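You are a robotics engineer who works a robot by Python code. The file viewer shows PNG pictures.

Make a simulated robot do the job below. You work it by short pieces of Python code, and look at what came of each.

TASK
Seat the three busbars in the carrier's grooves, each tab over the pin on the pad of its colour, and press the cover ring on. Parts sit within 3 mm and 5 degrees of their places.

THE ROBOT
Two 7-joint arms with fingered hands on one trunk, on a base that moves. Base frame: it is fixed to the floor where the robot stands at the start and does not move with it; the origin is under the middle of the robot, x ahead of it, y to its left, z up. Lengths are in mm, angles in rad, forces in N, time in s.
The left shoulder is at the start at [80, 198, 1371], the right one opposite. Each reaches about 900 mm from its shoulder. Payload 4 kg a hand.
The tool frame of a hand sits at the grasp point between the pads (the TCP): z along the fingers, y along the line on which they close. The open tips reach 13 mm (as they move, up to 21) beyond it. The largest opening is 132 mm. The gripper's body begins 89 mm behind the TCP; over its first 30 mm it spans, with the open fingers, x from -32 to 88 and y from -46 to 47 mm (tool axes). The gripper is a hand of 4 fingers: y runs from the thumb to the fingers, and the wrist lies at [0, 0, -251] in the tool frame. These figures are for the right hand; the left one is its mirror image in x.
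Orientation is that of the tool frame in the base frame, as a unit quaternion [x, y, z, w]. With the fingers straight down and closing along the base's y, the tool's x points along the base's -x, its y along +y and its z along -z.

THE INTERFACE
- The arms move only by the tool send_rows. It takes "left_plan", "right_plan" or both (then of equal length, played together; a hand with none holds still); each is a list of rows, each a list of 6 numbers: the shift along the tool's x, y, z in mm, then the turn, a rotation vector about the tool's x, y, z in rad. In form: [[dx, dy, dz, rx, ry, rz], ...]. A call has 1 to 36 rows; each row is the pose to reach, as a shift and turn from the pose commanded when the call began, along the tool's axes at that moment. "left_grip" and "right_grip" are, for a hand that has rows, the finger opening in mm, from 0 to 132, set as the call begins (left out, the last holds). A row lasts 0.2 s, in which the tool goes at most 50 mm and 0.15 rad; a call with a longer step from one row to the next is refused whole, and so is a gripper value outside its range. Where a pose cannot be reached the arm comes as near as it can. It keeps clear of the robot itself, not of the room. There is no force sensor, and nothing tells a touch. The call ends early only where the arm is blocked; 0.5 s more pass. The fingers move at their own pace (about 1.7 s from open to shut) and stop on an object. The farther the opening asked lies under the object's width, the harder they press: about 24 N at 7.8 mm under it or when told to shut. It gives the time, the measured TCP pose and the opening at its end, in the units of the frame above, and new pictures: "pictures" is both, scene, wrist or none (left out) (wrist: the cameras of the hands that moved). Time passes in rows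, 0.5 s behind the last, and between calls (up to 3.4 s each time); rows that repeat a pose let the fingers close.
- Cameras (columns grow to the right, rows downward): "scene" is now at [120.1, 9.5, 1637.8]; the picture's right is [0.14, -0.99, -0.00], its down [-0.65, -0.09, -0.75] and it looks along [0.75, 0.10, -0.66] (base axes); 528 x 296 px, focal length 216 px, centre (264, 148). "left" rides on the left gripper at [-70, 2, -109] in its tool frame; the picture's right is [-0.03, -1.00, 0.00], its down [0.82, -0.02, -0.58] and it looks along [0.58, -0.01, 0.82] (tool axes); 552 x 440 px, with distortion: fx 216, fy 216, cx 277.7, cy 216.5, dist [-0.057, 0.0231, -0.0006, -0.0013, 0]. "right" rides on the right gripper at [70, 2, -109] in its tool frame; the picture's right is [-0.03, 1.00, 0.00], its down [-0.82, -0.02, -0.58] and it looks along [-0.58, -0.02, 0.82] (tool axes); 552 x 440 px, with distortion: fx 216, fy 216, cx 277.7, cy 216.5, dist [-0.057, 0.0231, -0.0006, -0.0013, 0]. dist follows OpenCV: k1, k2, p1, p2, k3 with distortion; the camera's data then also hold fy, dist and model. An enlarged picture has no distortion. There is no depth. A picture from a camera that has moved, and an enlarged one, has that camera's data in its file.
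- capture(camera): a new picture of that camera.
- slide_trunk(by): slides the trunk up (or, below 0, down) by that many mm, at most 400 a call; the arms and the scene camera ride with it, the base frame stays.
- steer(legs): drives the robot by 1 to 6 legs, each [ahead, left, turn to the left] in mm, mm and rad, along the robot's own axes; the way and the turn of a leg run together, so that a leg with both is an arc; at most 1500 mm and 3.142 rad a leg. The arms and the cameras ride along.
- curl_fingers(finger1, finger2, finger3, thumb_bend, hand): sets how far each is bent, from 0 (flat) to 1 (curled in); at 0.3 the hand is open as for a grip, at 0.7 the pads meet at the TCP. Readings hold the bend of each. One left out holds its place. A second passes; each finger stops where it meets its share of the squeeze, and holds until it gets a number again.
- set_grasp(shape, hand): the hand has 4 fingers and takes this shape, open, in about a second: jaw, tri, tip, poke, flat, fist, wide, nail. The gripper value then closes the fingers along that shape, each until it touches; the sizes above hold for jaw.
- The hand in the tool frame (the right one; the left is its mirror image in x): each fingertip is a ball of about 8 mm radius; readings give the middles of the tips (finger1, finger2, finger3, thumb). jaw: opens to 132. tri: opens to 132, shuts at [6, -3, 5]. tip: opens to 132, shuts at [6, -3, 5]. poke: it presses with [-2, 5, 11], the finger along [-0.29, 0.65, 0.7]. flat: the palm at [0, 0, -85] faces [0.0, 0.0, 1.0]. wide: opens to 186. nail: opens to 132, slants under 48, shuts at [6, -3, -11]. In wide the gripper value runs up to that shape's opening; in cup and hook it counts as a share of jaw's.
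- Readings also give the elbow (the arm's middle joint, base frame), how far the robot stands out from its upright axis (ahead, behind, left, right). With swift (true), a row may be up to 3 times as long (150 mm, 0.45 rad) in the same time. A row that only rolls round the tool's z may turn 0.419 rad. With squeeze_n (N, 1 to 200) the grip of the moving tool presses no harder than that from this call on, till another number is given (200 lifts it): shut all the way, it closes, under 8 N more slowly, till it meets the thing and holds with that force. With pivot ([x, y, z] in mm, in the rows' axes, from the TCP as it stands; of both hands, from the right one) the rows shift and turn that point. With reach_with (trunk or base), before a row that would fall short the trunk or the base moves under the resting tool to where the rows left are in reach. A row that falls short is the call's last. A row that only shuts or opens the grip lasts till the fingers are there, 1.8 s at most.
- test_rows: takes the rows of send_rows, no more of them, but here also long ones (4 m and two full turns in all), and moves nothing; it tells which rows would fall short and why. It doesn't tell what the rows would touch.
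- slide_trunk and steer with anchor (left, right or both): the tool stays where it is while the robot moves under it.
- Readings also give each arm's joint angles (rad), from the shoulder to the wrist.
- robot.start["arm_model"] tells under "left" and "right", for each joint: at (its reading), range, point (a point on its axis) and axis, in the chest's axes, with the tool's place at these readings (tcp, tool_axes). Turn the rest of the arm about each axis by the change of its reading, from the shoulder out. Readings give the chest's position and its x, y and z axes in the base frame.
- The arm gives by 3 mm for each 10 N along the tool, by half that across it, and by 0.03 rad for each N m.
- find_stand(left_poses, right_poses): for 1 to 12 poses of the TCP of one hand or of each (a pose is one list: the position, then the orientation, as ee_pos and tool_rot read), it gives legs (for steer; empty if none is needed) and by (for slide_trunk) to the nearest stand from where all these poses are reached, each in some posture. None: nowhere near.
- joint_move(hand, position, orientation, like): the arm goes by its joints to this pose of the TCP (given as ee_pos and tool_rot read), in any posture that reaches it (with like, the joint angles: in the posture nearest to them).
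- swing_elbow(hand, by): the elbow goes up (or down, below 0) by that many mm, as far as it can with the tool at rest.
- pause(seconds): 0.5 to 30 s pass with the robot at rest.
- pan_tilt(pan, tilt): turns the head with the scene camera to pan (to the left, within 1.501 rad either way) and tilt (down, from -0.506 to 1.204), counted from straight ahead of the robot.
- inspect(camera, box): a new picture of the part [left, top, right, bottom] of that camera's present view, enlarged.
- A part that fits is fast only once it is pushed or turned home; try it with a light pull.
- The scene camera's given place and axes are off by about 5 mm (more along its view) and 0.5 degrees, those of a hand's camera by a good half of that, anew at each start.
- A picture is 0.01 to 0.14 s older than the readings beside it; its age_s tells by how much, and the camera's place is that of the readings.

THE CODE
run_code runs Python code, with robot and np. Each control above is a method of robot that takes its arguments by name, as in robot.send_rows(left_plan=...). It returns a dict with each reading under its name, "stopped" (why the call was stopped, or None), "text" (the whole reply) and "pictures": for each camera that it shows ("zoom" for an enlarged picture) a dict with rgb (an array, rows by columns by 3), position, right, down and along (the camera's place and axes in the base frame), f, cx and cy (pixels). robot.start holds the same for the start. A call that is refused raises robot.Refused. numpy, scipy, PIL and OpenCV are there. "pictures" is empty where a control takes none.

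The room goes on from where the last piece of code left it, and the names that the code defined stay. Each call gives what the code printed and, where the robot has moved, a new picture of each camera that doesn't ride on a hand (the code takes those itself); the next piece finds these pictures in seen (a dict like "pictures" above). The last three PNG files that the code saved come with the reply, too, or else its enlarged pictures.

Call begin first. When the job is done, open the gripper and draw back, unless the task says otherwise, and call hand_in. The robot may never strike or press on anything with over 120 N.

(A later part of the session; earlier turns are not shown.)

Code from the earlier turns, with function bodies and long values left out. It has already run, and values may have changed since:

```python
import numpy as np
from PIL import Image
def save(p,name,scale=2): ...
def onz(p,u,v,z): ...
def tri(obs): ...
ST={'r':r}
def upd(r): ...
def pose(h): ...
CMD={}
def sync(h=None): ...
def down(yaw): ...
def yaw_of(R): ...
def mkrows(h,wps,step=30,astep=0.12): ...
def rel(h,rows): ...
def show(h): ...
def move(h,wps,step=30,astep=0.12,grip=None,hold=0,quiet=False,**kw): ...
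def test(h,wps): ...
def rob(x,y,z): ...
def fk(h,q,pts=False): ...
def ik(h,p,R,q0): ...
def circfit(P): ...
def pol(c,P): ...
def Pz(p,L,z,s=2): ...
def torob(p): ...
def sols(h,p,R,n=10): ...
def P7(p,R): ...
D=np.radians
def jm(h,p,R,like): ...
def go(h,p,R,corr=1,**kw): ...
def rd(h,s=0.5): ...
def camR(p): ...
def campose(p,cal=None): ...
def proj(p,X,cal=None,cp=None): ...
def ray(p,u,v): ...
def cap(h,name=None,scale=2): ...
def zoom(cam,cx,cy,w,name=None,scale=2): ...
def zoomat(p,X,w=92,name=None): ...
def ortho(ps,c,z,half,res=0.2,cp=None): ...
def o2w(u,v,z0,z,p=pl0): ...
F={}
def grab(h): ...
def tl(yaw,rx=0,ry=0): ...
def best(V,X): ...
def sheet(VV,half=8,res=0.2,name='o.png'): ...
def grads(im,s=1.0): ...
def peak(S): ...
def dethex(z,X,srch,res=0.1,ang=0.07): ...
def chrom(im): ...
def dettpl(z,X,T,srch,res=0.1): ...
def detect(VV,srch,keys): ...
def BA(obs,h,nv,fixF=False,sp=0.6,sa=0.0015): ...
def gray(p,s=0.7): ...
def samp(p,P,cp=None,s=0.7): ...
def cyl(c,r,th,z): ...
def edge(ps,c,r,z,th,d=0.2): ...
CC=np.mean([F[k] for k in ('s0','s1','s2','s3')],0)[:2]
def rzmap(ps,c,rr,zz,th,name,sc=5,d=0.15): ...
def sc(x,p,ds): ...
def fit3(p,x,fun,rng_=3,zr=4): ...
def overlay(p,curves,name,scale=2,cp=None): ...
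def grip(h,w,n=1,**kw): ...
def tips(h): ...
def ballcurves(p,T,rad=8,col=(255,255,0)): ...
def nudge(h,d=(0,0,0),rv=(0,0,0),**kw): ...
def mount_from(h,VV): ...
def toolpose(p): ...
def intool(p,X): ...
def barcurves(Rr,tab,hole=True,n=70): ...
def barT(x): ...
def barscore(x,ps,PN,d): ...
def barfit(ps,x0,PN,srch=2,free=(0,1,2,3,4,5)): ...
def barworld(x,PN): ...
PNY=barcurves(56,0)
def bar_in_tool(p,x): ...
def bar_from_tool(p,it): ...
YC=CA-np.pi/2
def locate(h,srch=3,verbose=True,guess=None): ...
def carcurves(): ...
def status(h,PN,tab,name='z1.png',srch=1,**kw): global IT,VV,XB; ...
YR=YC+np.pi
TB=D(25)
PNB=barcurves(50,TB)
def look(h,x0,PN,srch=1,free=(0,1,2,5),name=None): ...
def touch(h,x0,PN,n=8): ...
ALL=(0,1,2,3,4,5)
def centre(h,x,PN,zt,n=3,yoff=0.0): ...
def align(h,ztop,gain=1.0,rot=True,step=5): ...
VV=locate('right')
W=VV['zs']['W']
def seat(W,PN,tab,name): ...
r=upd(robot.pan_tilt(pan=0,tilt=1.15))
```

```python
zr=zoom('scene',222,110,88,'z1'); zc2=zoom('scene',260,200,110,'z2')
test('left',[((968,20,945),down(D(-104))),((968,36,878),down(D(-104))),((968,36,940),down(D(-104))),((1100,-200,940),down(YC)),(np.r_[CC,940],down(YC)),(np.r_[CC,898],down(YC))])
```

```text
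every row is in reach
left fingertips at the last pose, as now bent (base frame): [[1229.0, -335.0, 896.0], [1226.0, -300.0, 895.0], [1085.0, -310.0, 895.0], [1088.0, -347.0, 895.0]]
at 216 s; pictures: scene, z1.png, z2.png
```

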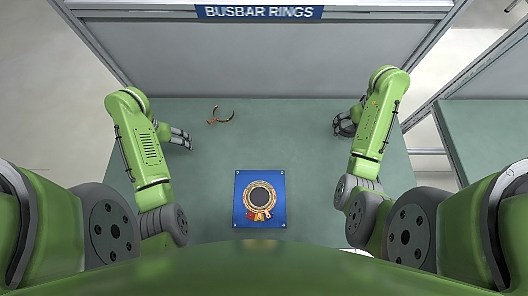

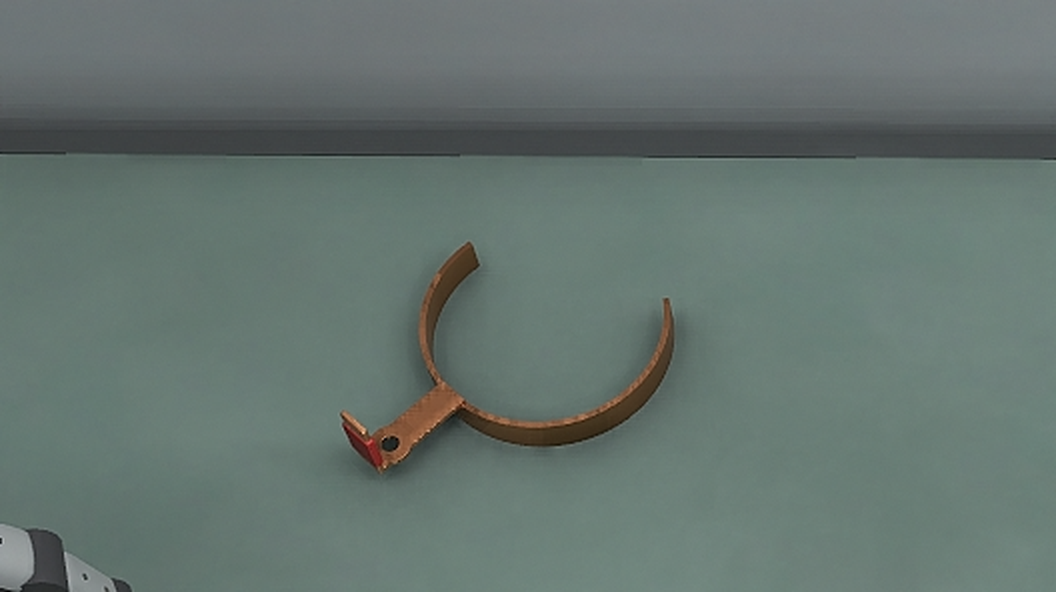

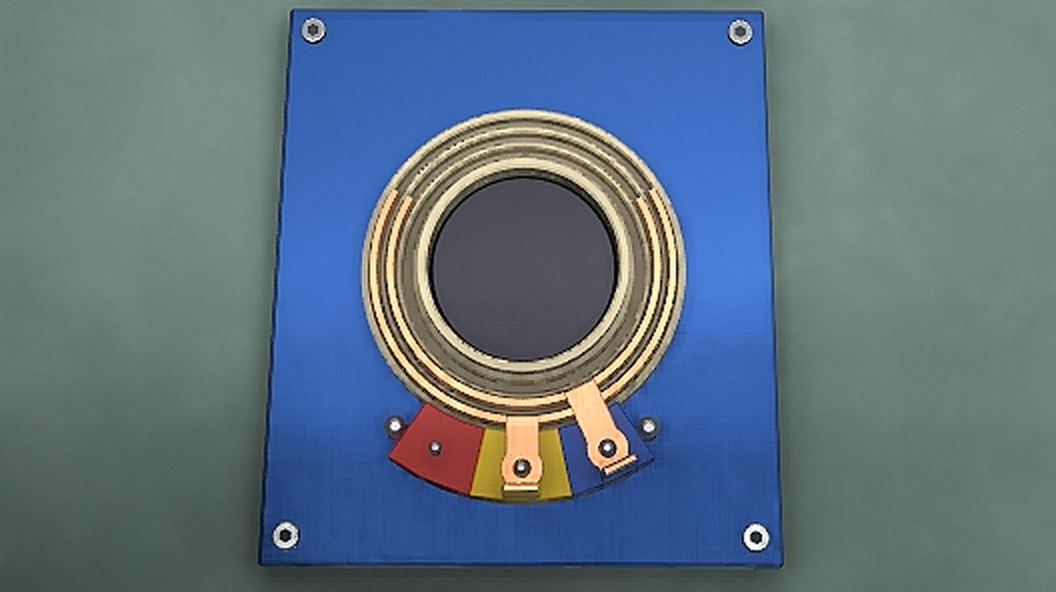

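```python
sc_=np.array(Pz(zc2,[(313,30),(740,31),(756,537),(285,535)],876.5)); print(sc_-np.array([F[k] for k in('s0','s1','s2','s3')]))
P=Pz(zr,[(470,243),(436,278),(422,325),(430,365),(490,417),(550,424),(610,403),(655,360),(667,299)],877.6)
c,R,e=circfit(P);print('R',c,R,e,pol(c,P[0]),pol(c,P[-1]),pol(c,Pz(zr,[(390,443)],880)[0]))
print('back edge',Pz(zr,[(200,154),(900,157)],864))
RC=c+[4.8,-3.3]
go('left',np.r_[RC+[0,-15],935],down(D(-104)),corr=0,grip=104,step=20)
pl=cap('left'); zw=zoom('left',276,160,340,'z1')
TR=D(-25); PNR=barcurves(44,TR)
XRd,s=barfit([zw],np.r_[RC,877.6,0,0,D(-104)],PNR,4,free=(0,1,2,5)); print(XRd.round(3),s)
overlay(zw,[(barworld(XRd,PNR),(255,0,0))],'z1.png')
```

```text
[[-4.18785549  4.17818975  0.05631068]
 [-4.42044568  3.49910702 -0.10902953]
 [-5.3986609   3.46271096  0.01711058]
 [-5.13818434  4.43623604 -0.00953741]]
R [964.57524355  37.52811034] 44.384704083561594 [-0.04  0.15 -0.14 -0.07  0.12  0.21 -0.35  0.1   0.04] (44.3, 136.8) (44.4, 15.0) (73.3, -128.8)
back edge [array([819.33694992, 109.71262937, 864.        ]), array([1084.17647091,  128.01725092,  864.        ])]
left t 219.3 p [968.9  20.3 934.6] yaw -1.812 z [ 0.002 -0.003 -1.   ] w 103.3 err [-0.5  1.1 -0.4] aerr [-0.003 -0.002  0.003] q [-0.045, 0.319, 0.654, 0.646, 2.491, 1.984, 0.649] stop None
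[967.489  31.401 877.956   0.      0.     -1.808] 0.5875767469406128
at 219 s; pictures: scene, z1.png
```

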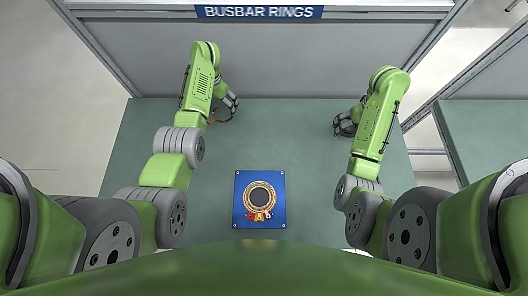

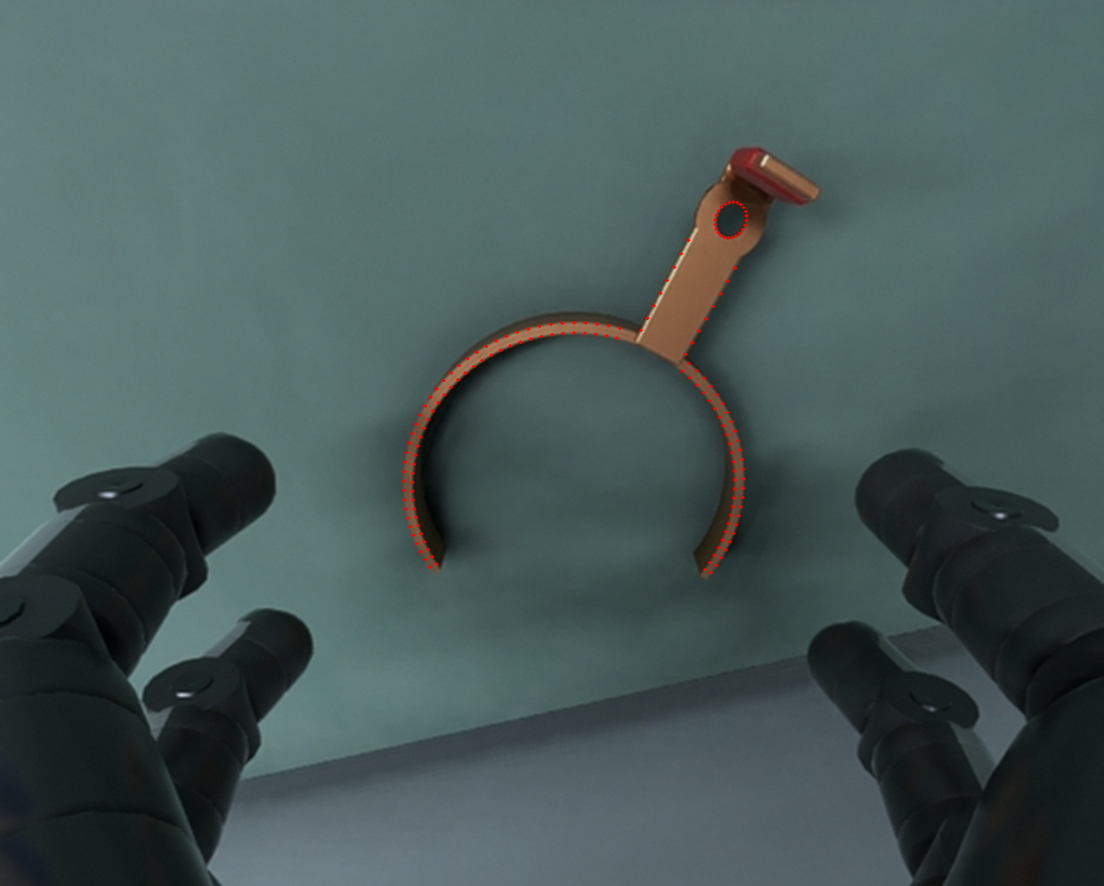

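```python
go('left',np.r_[XRd[:2],903],down(XRd[5]),corr=0,grip=102,step=10)
x,it=centre('left',XRd,PNR,12,1)
x,it=centre('left',x,PNR,-0.5)
grip('left',90)
grip('left',75,squeeze_n=14)
x,it,zw=look('left',x,PNR,free=ALL)
nudge('left',(0,0,5),step=2.5,hold=2)
x,it,zw=look('left',bar_from_tool(zoom('left',276,160,340),it),PNR,free=ALL,name='z1.png'); print(ST['r']['left_fingertips'])
```

```text
left t 221.1 p [969.   31.  904.8] yaw -1.812 z [ 0.001 -0.002 -1.   ] w 102.9 err [ 1.5 -0.4  1.8] aerr [-0.002 -0.001 -0.004] q [-0.045, 0.419, 0.51, 0.593, 2.56, 1.841, 0.719] stop None
cmd z 903.0 fit [967.853  31.448 876.29    0.      0.     -1.808] score 0.66 in tool [ 1.01 -0.54 26.72] tipz [5.2, 6.2, 4.7, 5.0]
cmd z 888.3 fit [968.645  32.492 878.594   0.      0.     -1.807] score 0.69 in tool [ 0.35  0.49 12.38] tipz [5.2, 6.2, 4.7, 5.0]
cmd z 888.3 fit [968.625  32.513 878.622   0.      0.     -1.807] score 0.69 in tool [ 0.36  0.47 12.36] tipz [5.2, 6.2, 4.7, 5.0]
cmd z 875.4 fit [967.345  33.124 877.895   0.      0.     -1.807] score 0.70 in tool [-0.11 -0.13 -0.53] tipz [5.2, 6.2, 4.7, 5.0]
grip 90 -> 87.2 [[-18.3, 52.4, 5.8], [18.4, 52.8, 4.6], [18.0, -52.2, 4.3], [-19.4, -53.4, 5.4]] [0.43, 0.43, 0.43, 0.44] p [967.9, 30.2, 877.0] None
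grip 75 -> 77.0 [[-18.5, 46.0, 5.4], [17.2, 46.2, 5.1], [17.6, -47.7, 4.9], [-18.4, -46.0, 4.7]] [0.47, 0.47, 0.46, 0.47] p [967.9, 30.3, 877.2] None
cmd z 875.4 fit [966.575  33.204 878.305   0.013  -0.002  -1.82 ] score 0.58 in tool [-0.33 -0.93 -0.75] tipz [5.4, 5.1, 4.9, 4.7]
left t 227.2 p [967.6  33.2 881.3] yaw -1.812 z [ 0.001 -0.002 -1.   ] w 77.7 err [-0.2  0.5  0.9] aerr [-0.002 -0.001 -0.004] q [-0.045, 0.478, 0.415, 0.559, 2.606, 1.745, 0.764] stop None
cmd z 880.4 fit [966.961  33.042 882.52    0.022  -0.007  -1.819] score 0.58 in tool [-0.37 -0.67 -0.52] tipz [4.5, 5.3, 4.9, 4.7]
[[-17.5, 47.1, 4.5], [17.9, 46.7, 5.3], [17.6, -47.7, 4.9], [-18.4, -46.0, 4.7]]
at 227 s; pictures: scene, z1.png
```

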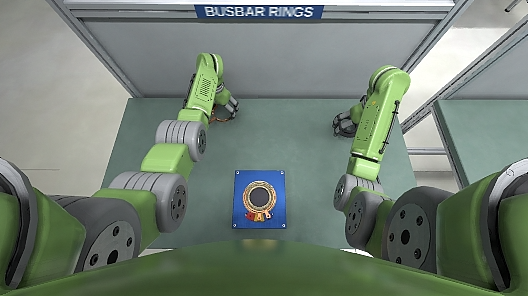

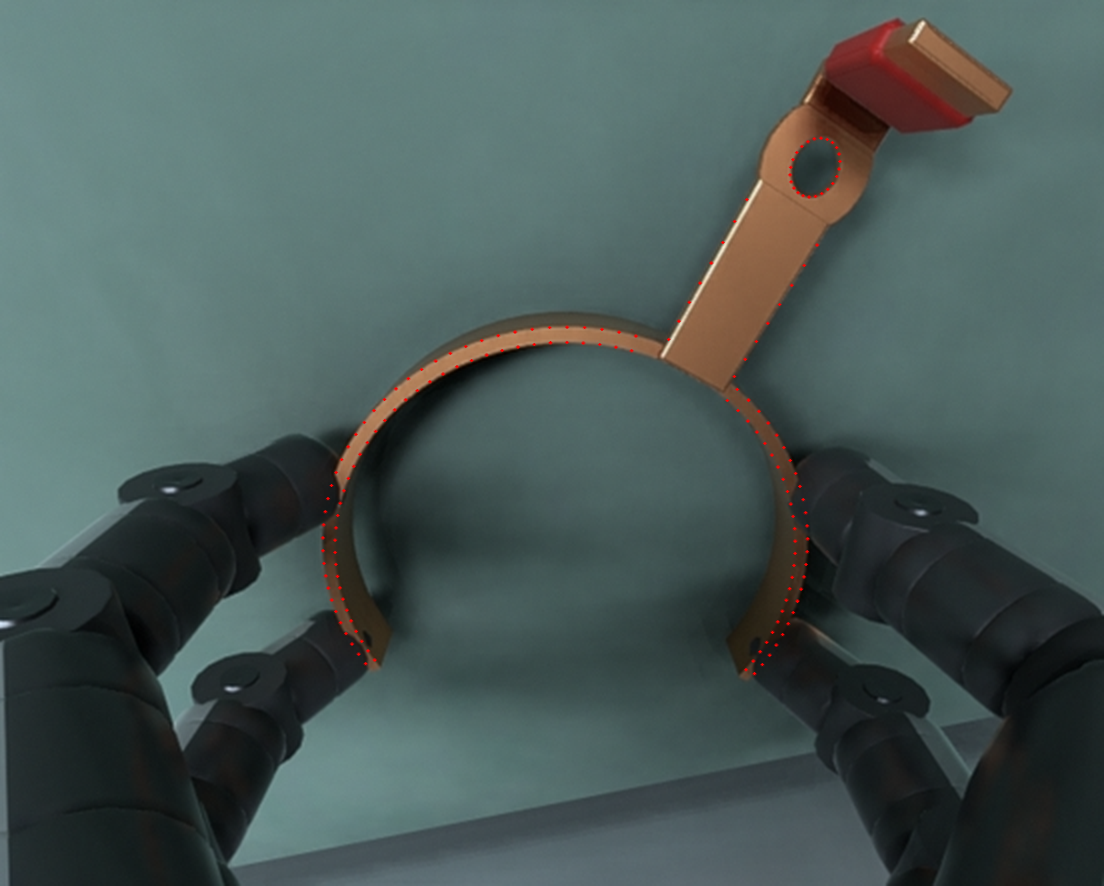

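```python
IT=it
nudge('left',(0,0,15),step=4,quiet=True)
sync('left'); move('left',[((1120,-150,915),down(YC)),((1150,-230,935),down(YC)),(np.r_[CC,935],down(YC))],step=13,astep=0.05)
LK=['s0','s1','s2','s3','c0','c1','c2','c3','c4','c5']
status('left',PNR,TR)
```

```text
left t 236.4 p [1155.5 -324.5  931.7] yaw -1.496 z [-0.01  -0.002 -1.   ] w 78.2 err [-0.3 -3.3 -3.3] aerr [-0.002  0.01  -0.001] q [-0.855, -0.805, 0.963, 1.616, 2.339, 2.234, 1.632] stop None
loc [ 0.037 -0.57  -0.118 -0.001  0.002 -0.   ] {'s0': 0.4, 's2': 0.3, 's3': 0.4, 'c0': 0.3, 'c1': 0.6, 'c2': 0.7, 'c3': 0.6, 'c5': 0.2}
bar dxy [-1.27 -2.66] top z 932.24 tilt [0.0357 0.0074] dyaw -0.0096 hole-pin [-1.94 -2.37] hole z 930.0 score 0.59 intool [-0.26 -0.78 -0.29]
at 236 s; pictures: scene, z1.png
```

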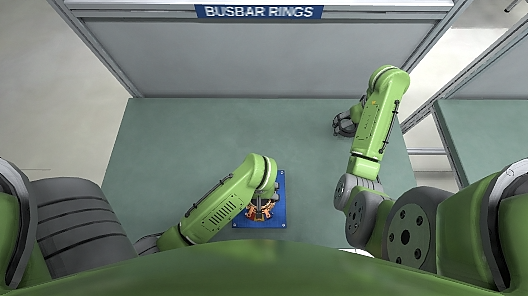

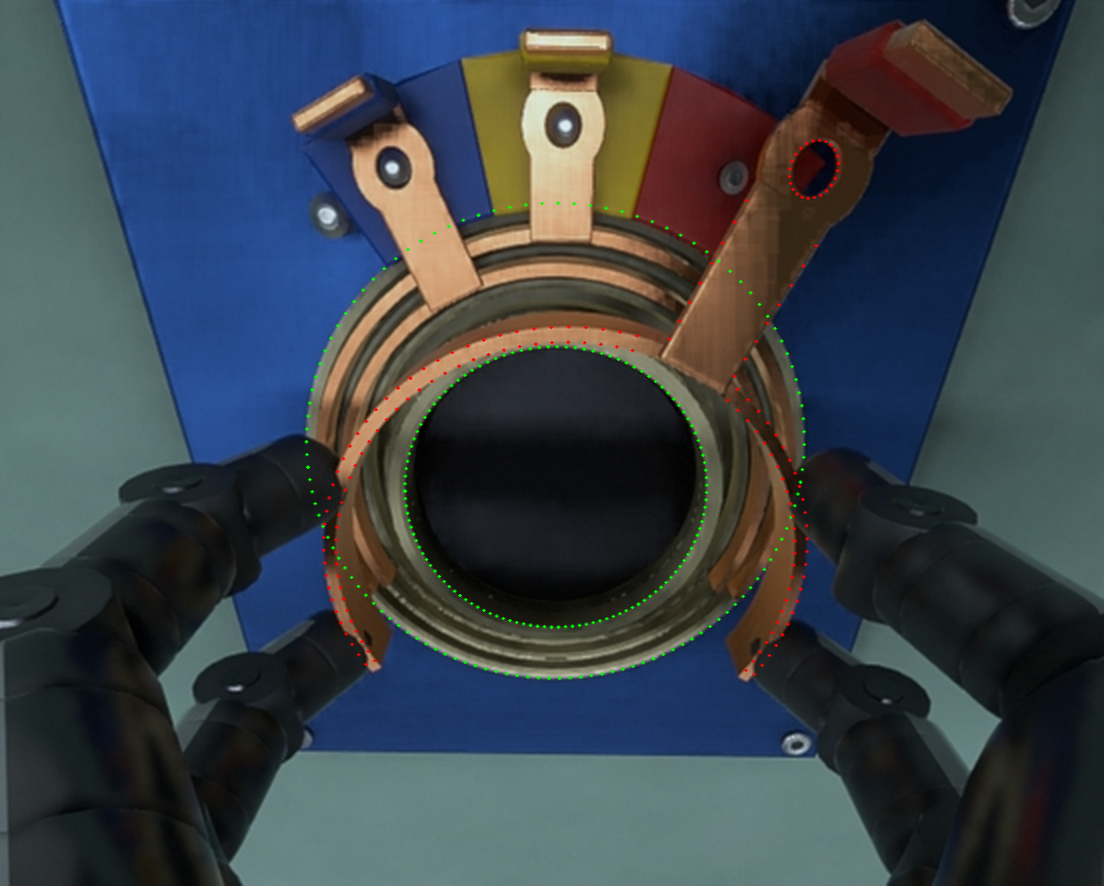

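```python
nudge('left',(1.2,2.3,-12),(0,-0.009,0.009),step=5,hold=2); status('left',PNR,TR)
align('left',909); status('left',PNR,TR)
align('left',902.5,step=3); status('left',PNR,TR)
```

```text
left t 237.9 p [1158.2 -319.4  921. ] yaw -1.485 z [ 0.  0. -1.] w 77.6 err [ 1.2 -0.5 -2. ] aerr [-0.     0.009  0.001] q [-0.848, -0.775, 0.923, 1.604, 2.374, 2.187, 1.662] stop None
loc [ 0.283  0.419  0.485 -0.001  0.002  0.   ] {'s0': 0.2, 's3': 0.3, 'c0': 0.9, 'c1': 0.3, 'c2': 1.1, 'c3': 0.5, 'c4': 0.4}
bar dxy [1.18 0.35] top z 921.33 tilt [ 0.0295 -0.0016] dyaw -0.0027 hole-pin [1.   0.45] hole z 919.3 score 0.59 intool [-0.38 -0.76 -0.75]
loc [ 1.234  0.456  0.158 -0.002  0.001 -0.001] {'s0': 0.5, 's3': 0.2, 'c0': 0.7, 'c1': 0.4, 'c2': 1.0}
bar dxy [-0.52 -0.38] top z 909.16 tilt [ 0.0376 -0.0004] dyaw -0.0005 hole-pin [-0.56 -0.31] hole z 906.6 score 0.63 intool [-0.39 -0.83 -0.33]
loc [ 0.683  0.111 -0.251  0.001 -0.002 -0.   ] {'s0': 0.3, 'c0': 0.8, 'c1': 0.8, 'c2': 1.8, 'c5': 0.5}
bar dxy [ 0.13 -0.47] top z 902.40 tilt [ 0.0352 -0.0073] dyaw -0.0027 hole-pin [-0.05 -0.36] hole z 899.8 score 0.62 intool [-0.46 -0.92 -0.41]
at 240 s; pictures: scene, z1.png
```

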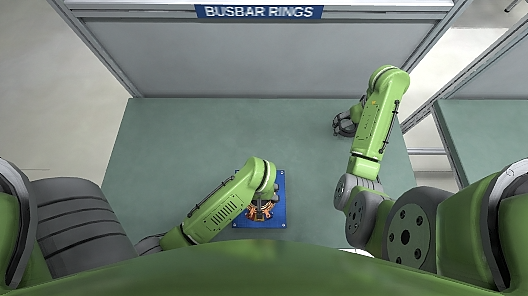

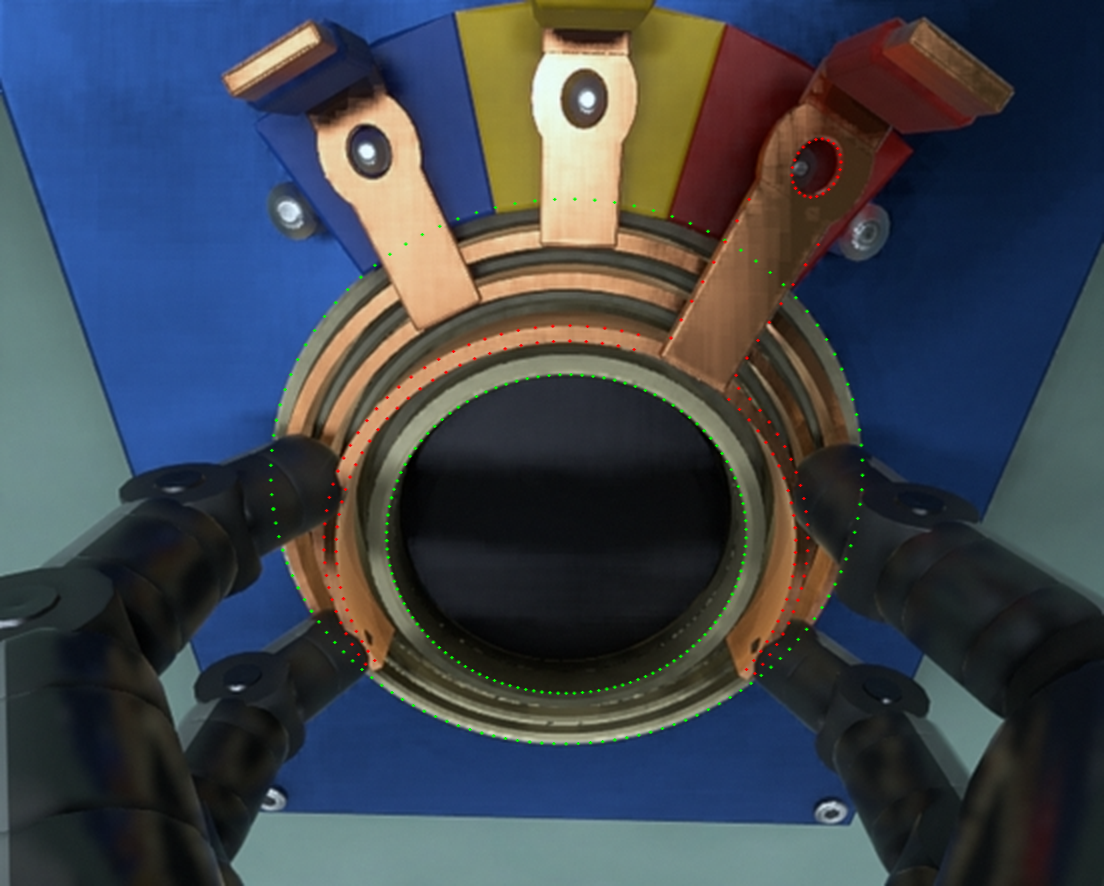

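```python
align('left',900,gain=0.7,rot=False,step=1.3); status('left',PNR,TR); print(CMD['left'][0])
align('left',XB[2]-1.6,gain=0.7,rot=False,step=1); status('left',PNR,TR); print(CMD['left'][0],ST['r']['left_fingertips'])
```

```text
loc [ 1.159  0.216  1.083 -0.001 -0.001  0.002] {'s0': 0.1, 'c0': 0.5, 'c1': 0.5}
bar dxy [-0.22 -0.24] top z 901.65 tilt [ 0.0403 -0.0193] dyaw 0.0055 hole-pin [ 0.19 -0.31] hole z 898.4 score 0.61 intool [-0.46 -1.15 -0.43]
[1156.14610947 -319.4574143   901.60798056]
loc [-0.361  0.307 -0.115  0.     0.    -0.001] {'s0': 0.1, 'c0': 0.3, 'c1': 0.3}
bar dxy [-0.15 -0.16] top z 901.22 tilt [ 0.0343 -0.0211] dyaw 0.0023 hole-pin [ 0.04 -0.17] hole z 898.3 score 0.63 intool [-0.42 -1.14 -0.44]
[1156.16306139 -319.57336747  900.00798056] [[-17.8, 46.4, 5.0], [18.2, 45.9, 5.6], [18.3, -47.8, 6.1], [-18.7, -47.7, 4.6]]
at 242 s; pictures: scene, z1.png
```

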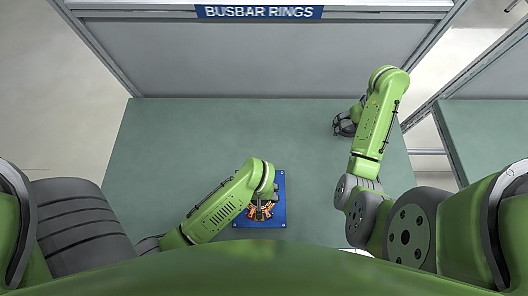

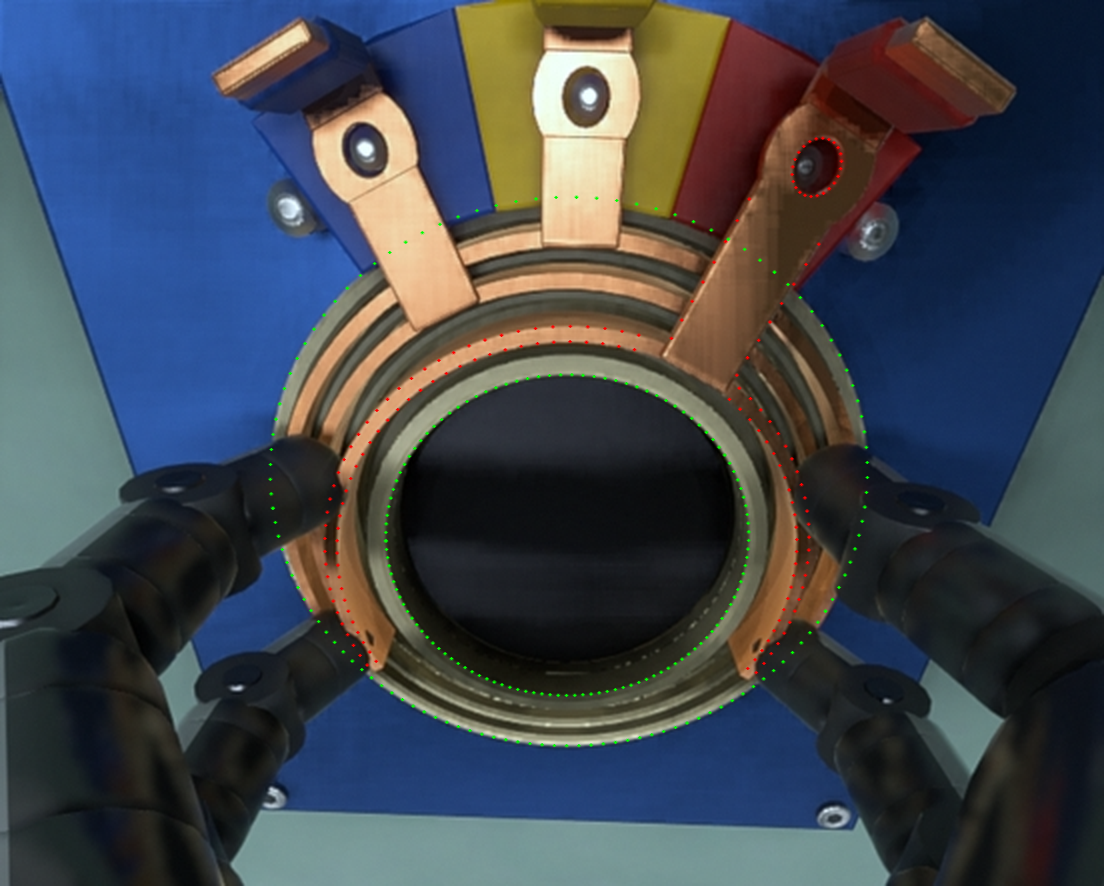

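```python
nudge('left',(0,-0.3,-0.5),step=1,hold=2,quiet=True)
grip('left',78.5,n=3); status('left',PNR,TR,'z1.png',srch=2)
```

```text
grip 78.5 -> 79.6 [[-17.8, 46.4, 5.0], [16.8, 46.8, 5.0], [17.5, -49.2, 6.2], [-19.1, -49.0, 5.0]] [0.47, 0.46, 0.45, 0.46] p [1157.6, -319.2, 901.0] None
loc [-1.332 -0.297  0.701  0.    -0.002 -0.002] {'s0': 0.3, 's1': 0.2, 'c0': 0.3, 'c1': 0.3}
bar dxy [ 0.13 -0.17] top z 900.89 tilt [ 0.0413 -0.0242] dyaw -0.0043 hole-pin [-0.12  0.02] hole z 897.4 score 0.61 intool [-0.37 -1.93 -0.19]
at 243 s; pictures: scene, z1.png
```

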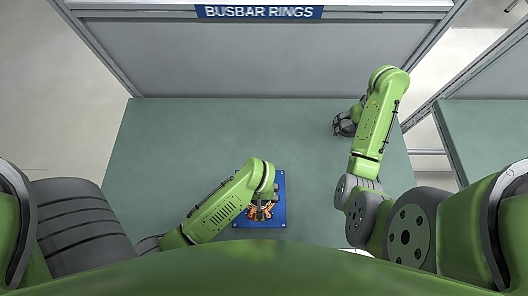

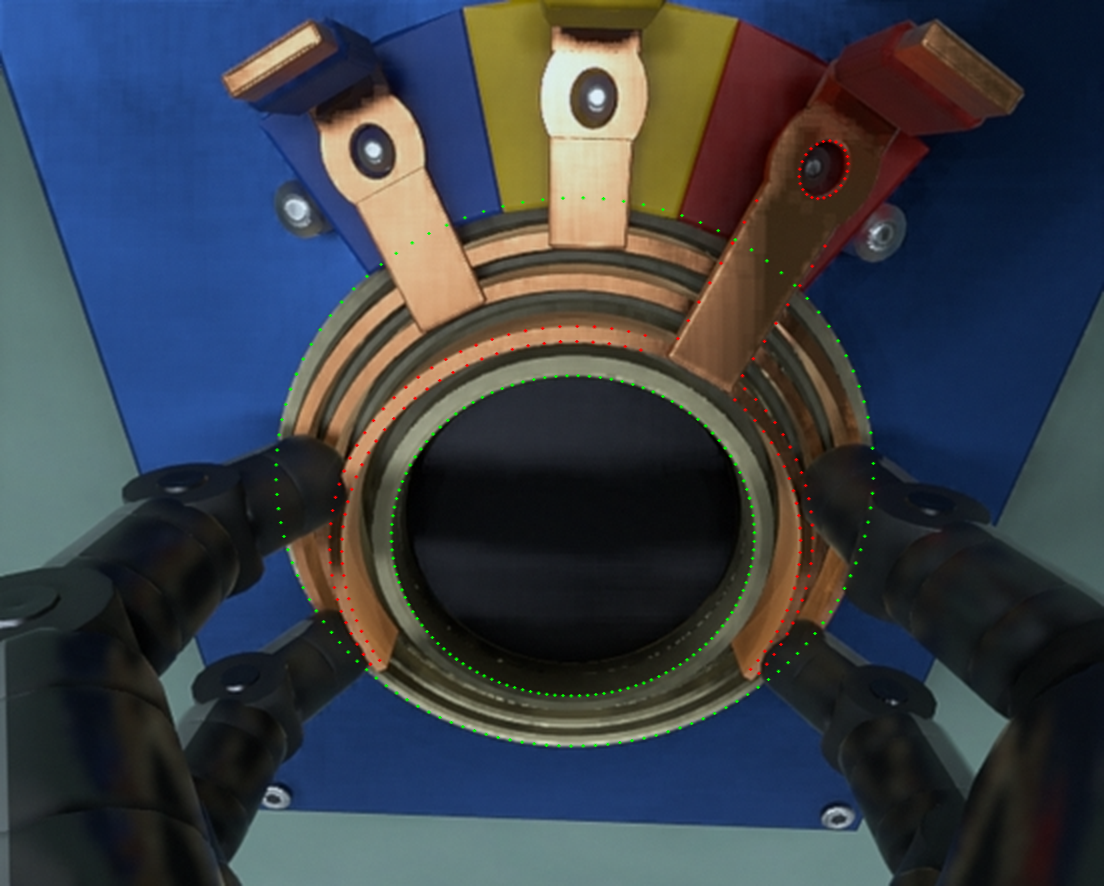

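```python
nudge('left',(-0.4,-0.4,0),step=1,hold=2,quiet=True)
grip('left',82,n=3); VV=locate('left'); W=VV['zs']['W']; xr=seat(W,PNR,TR,'z1.png')
```

```text
grip 82 -> 81.6 [[-18.2, 47.6, 5.3], [18.3, 47.3, 6.3], [18.1, -48.6, 5.8], [-19.1, -49.0, 5.0]] [0.46, 0.46, 0.45, 0.46] p [1157.6, -319.3, 901.3] None
loc [-1.155 -0.517  0.319  0.003 -0.002 -0.002] {'s0': 0.2, 's1': 0.2, 'c0': 0.9, 'c1': 0.3, 'c5': 0.5}
bar dxy [ 0.73 -0.36] top z 900.33 tilt [ 0.0603 -0.0253] dyaw 0.0032 hole-pin [ 1.01 -0.3 ] hole z 895.6 score 0.64
at 245 s; pictures: scene, z1.png
```

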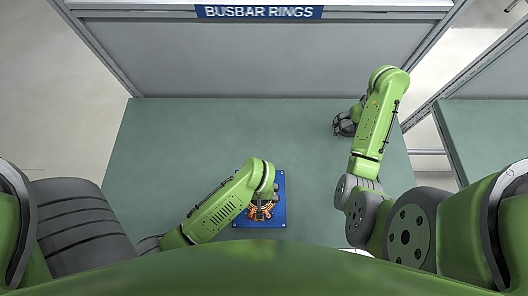

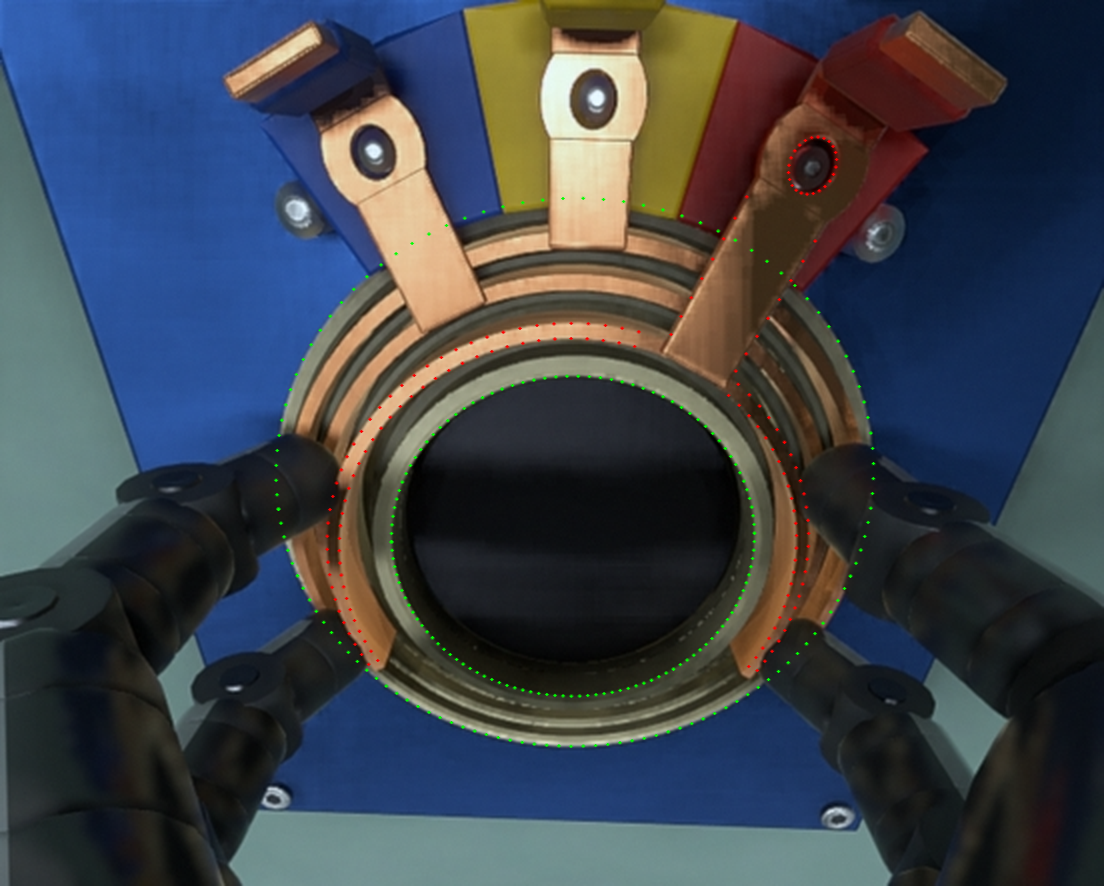

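```python
nudge('left',(-0.9,0,0.3),step=1,hold=2,quiet=True)
VV=locate('left'); W=VV['zs']['W']; xr=seat(W,PNR,TR,'z1.png')
```

```text
loc [-1.213 -1.019 -0.154  0.003 -0.003 -0.002] {'s0': 0.4, 's1': 0.2, 'c0': 0.8, 'c1': 0.4, 'c5': 0.8}
bar dxy [ 0.53 -0.59] top z 900.06 tilt [ 0.0695 -0.0285] dyaw 0.0032 hole-pin [ 0.82 -0.48] hole z 894.6 score 0.66
at 246 s; pictures: scene, z1.png
```

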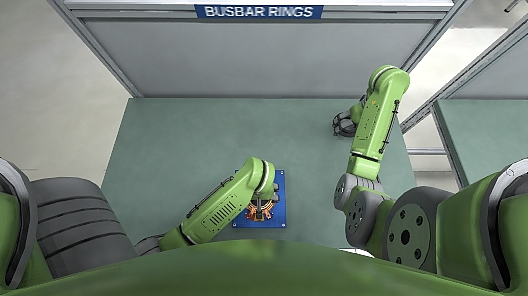

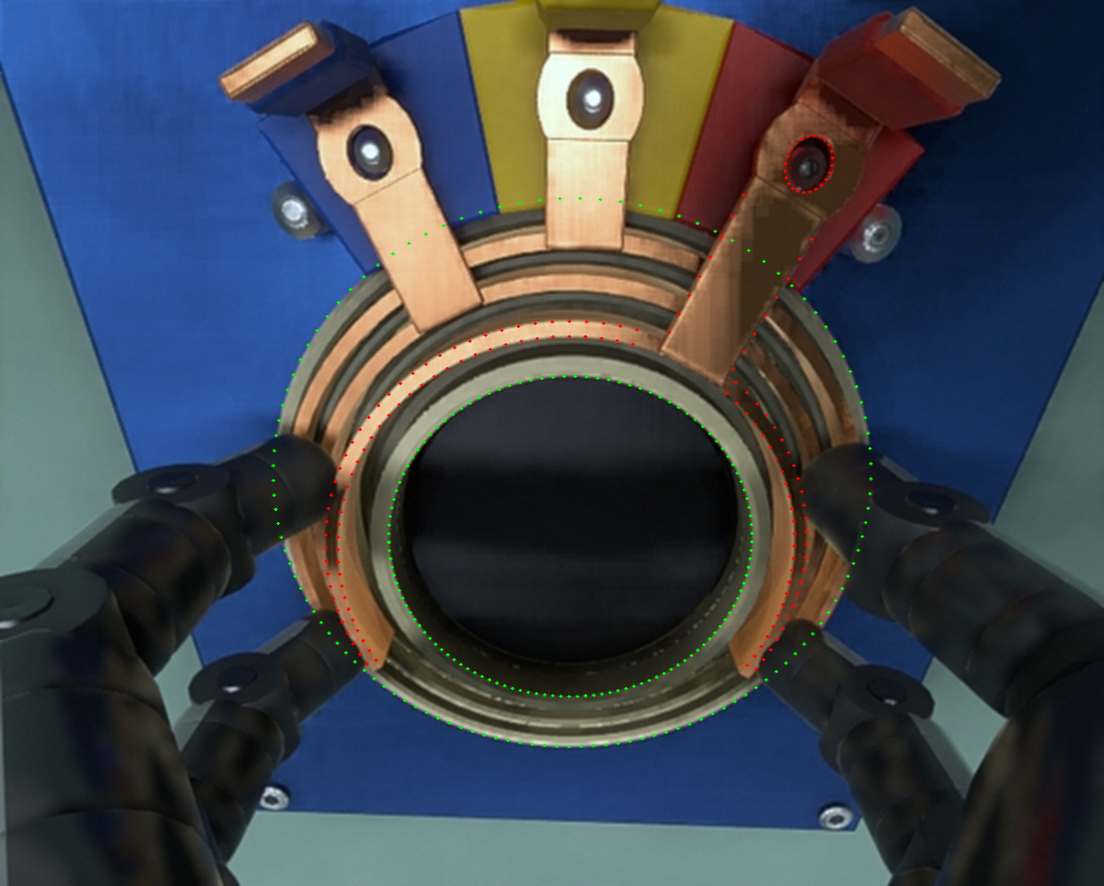

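```python
nudge('left',(-0.4,0,0),step=1,hold=1,quiet=True)
grip('left',86,n=3)
nudge('left',(0,0,2),step=1,hold=1,quiet=True)
grip('left',98)
VV=locate('left'); W=VV['zs']['W']; xr=seat(W,PNR,TR,'z1.png'); seat(W,PNB,TB,None); seat(W,PNY,0,None);
```

```text
grip 86 -> 84.8 [[-18.2, 50.4, 4.2], [18.2, 48.9, 6.3], [18.3, -49.0, 6.8], [-18.9, -52.1, 4.1]] [0.44, 0.45, 0.45, 0.45] p [1157.2, -321.0, 900.9] None
grip 98 -> 102.4 [[-17.1, 57.2, 5.4], [17.7, 57.5, 4.8], [18.6, -61.6, 4.7], [-18.2, -56.8, 4.3]] [0.41, 0.4, 0.38, 0.39] p [1155.1, -321.1, 898.7] None
loc [-1.388 -0.305 -0.079 -0.001  0.     0.001] {'s0': 0.4, 's1': 0.1, 'c0': 1.3, 'c1': 1.3, 'c2': 0.3}
bar dxy [-0.91  0.06] top z 890.51 tilt [ 0.0103 -0.0085] dyaw 0.0112 hole-pin [-0.14 -0.22] hole z 889.6 score 0.62
bar dxy [-0.13 -0.03] top z 890.35 tilt [ 0.0084 -0.0021] dyaw 0.0161 hole-pin [0.89 0.56] hole z 889.9 score 0.63
bar dxy [-1.09 -0.12] top z 890.52 tilt [ 0.0074 -0.0036] dyaw 0.0237 hole-pin [0.64 0.03] hole z 890.0 score 0.62
at 250 s; pictures: scene, z1.png
```

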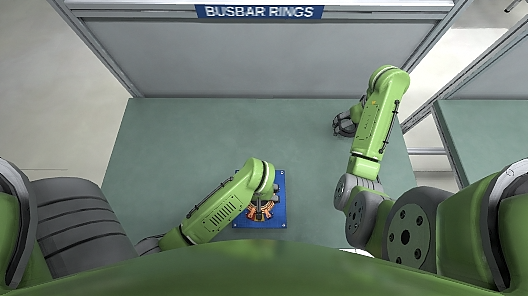

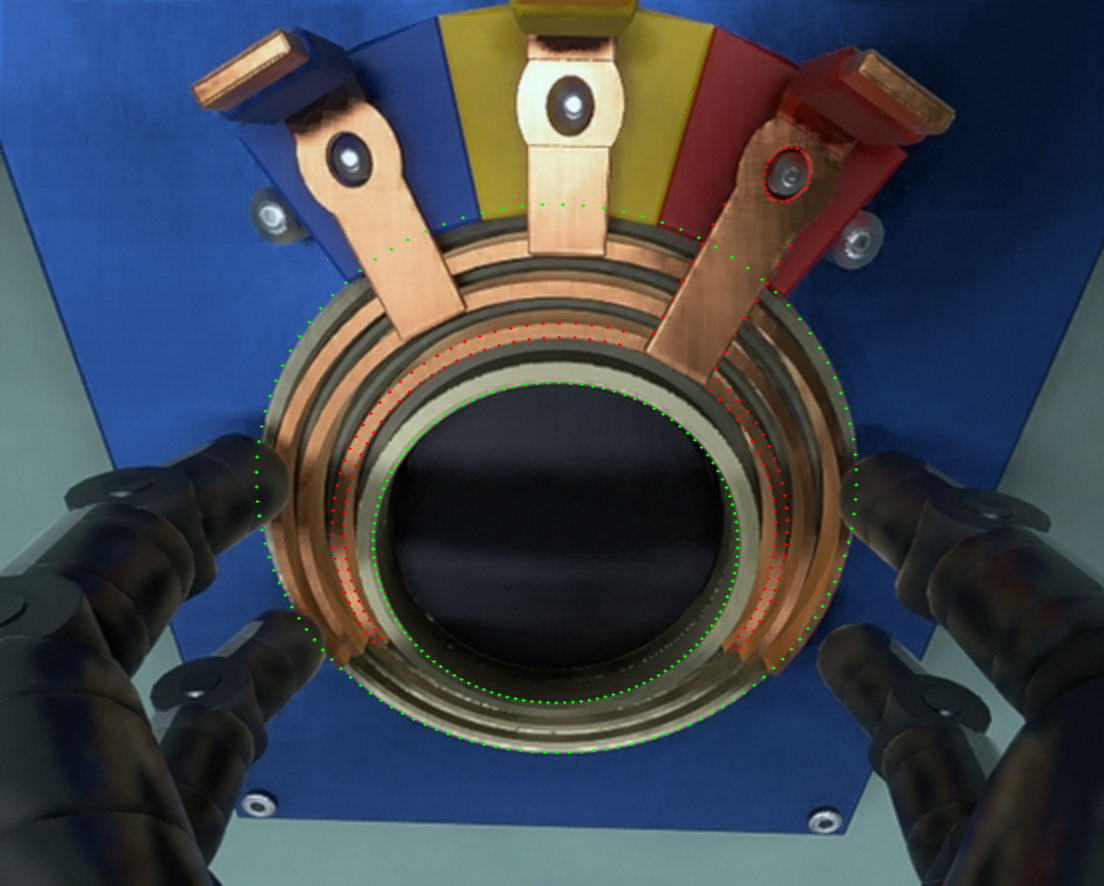

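```python
nudge('left',(0,0,12),step=3,quiet=True); grip('left',120)
nudge('left',(0,-8,22),step=8)
VV=locate('left'); W=VV['zs']['W']; xr=seat(W,PNR,TR,'z1.png'); seat(W,PNB,TB,None); seat(W,PNY,0,None);
go('left',(1156,-330,955),down(YC),corr=0,step=10)
go('left',rob(380,330,970),down(YC),corr=0)
zoom('scene',260,203,88,'z2');
```

```text
grip 120 -> 118.4 [[-17.5, 68.1, 4.9], [18.3, 67.0, 5.0], [18.4, -67.7, 4.6], [-17.7, -67.7, 5.3]] [0.34, 0.33, 0.34, 0.34] p [1155.7, -321.9, 912.0] None
left t 253.6 p [1153.8 -330.9  933.2] yaw -1.482 z [ 0.003  0.006 -1.   ] w 118.4 err [-0.7 -2.6 -2.6] aerr [0.006 0.006 0.001] q [-0.867, -0.82, 0.941, 1.663, 2.349, 2.225, 1.66] stop None
loc [ 0.012  0.77   0.574 -0.001 -0.     0.001] {'s0': 0.2, 's1': 0.2, 's2': 0.2, 's3': 0.2, 'c0': 1.6, 'c1': 0.6, 'c2': 0.9, 'c3': 1.9}
bar dxy [-0.74 -0.01] top z 890.57 tilt [ 0.0029 -0.0019] dyaw 0.0111 hole-pin [ 0.02 -0.29] hole z 890.3 score 0.51
bar dxy [ 0.08 -0.27] top z 890.49 tilt [0.0014 0.0007] dyaw 0.0110 hole-pin [0.78 0.12] hole z 890.4 score 0.62
bar dxy [-1.05 -0.3 ] top z 890.76 tilt [ 0.0142 -0.0095] dyaw 0.0237 hole-pin [ 0.68 -0.14] hole z 889.8 score 0.59
left t 254.4 p [1157.  -328.8  954. ] yaw -1.493 z [ 0.004  0.002 -1.   ] w 118.4 err [ 1.   1.2 -1. ] aerr [ 0.002 -0.004  0.002] q [-0.869, -0.845, 1.014, 1.667, 2.292, 2.316, 1.595] stop None
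left t 258.1 p [ 834.1 -208.2  970.8] yaw -1.490 z [ 0.    -0.006 -1.   ] w 118.5 err [2.7 1.1 0.8] aerr [-0.006 -0.     0.005] q [0.405, -0.501, 0.976, 1.454, 2.149, 2.51, 0.18] stop None
at 258 s; pictures: scene, z1.png, z2.png
```

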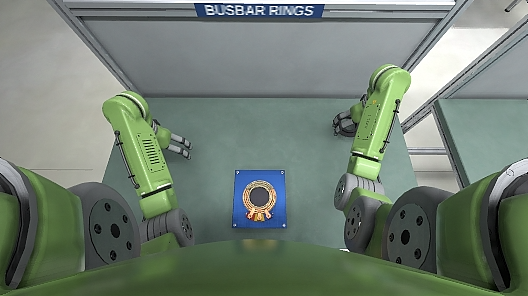

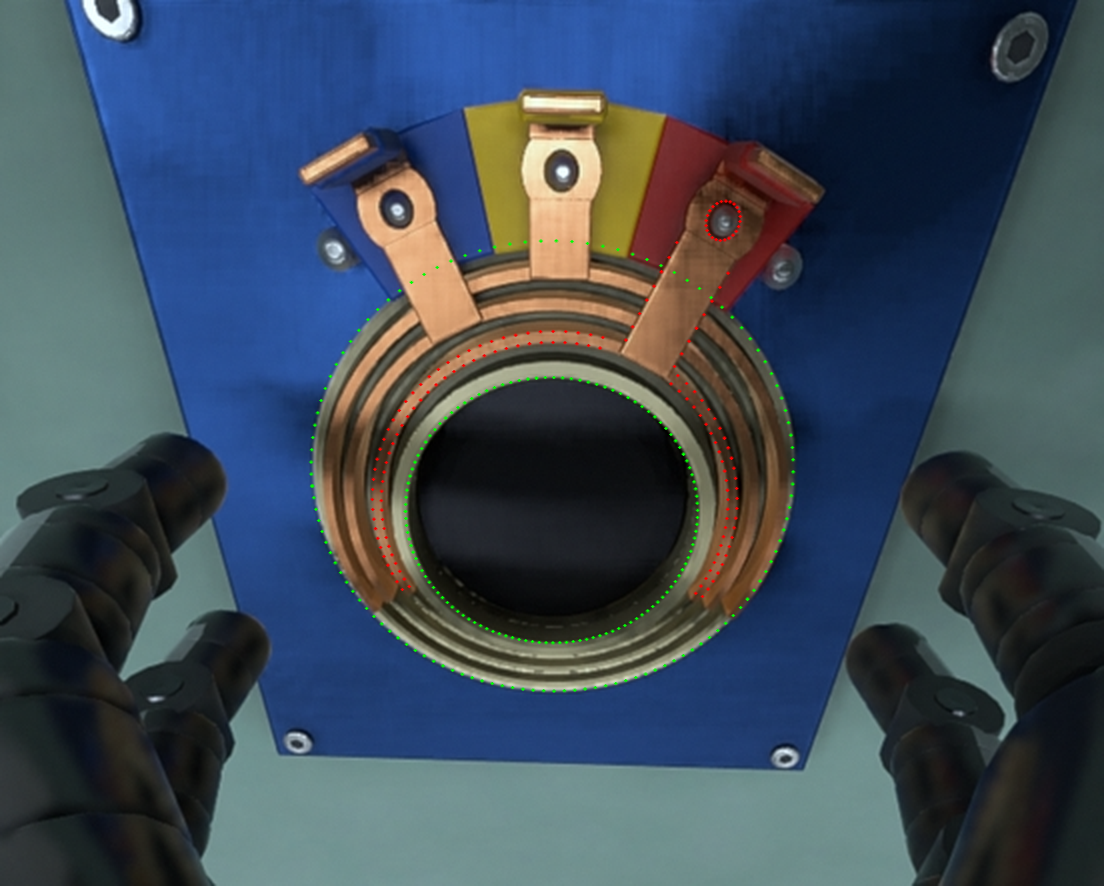

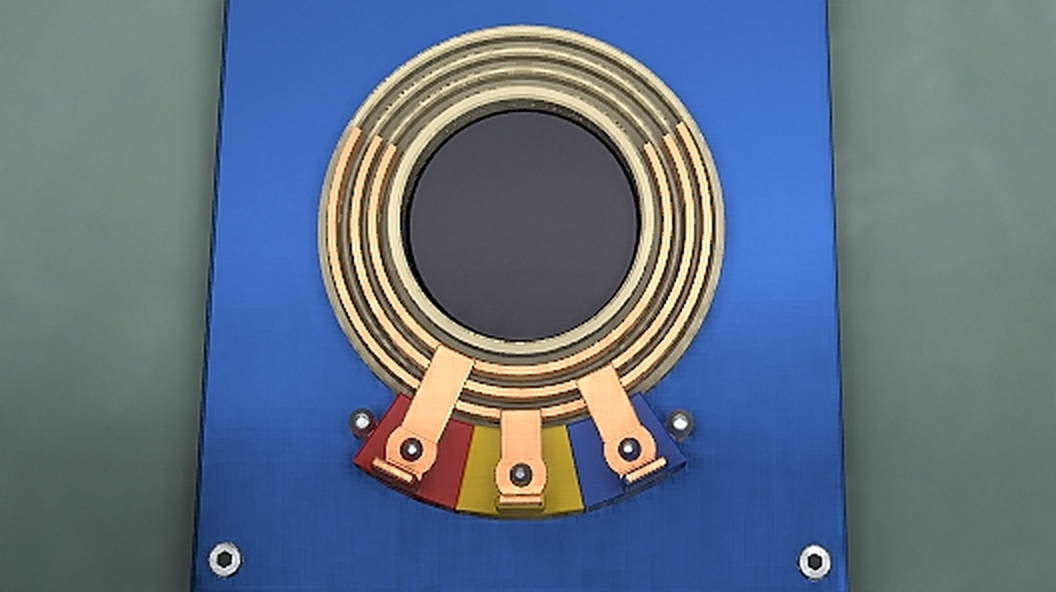

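```python
KC=np.array([1507.,12.])
CV=[]
for p,R in [((1507,-50,950),tl(YR,0,-0.2)),((1507,10,940),tl(YR))]:
    go('right',p,R,corr=0,grip=132,step=15); pp=cap('right'); CV.append(zoomat(pp,np.r_[KC,880],220))
save(CV[0],'z1.png'); save(CV[1],'z2.png')
Image.fromarray(ortho(CV[1],KC,880,100,0.2)).save('o.png')
```

```text
right t 259.7 p [1511.3  -50.8  953.6] yaw 1.653 z [-0.013  0.201 -0.98 ] w 132.0 err [ 4.3 -0.8  3.6] aerr [ 0.003 -0.004  0.006] q [0.428, 0.157, 0.075, 1.758, 2.405, 2.267, 0.342] stop None
right t 261.2 p [1507.3   11.3  939.9] yaw 1.643 z [-0.007 -0.002 -1.   ] w 132.0 err [ 0.3  1.3 -0.1] aerr [-0.002  0.007 -0.004] q [0.34, 0.496, 0.007, 1.319, 2.307, 2.299, 0.393] stop None
at 261 s; pictures: scene, z1.png, z2.png, o.png
```

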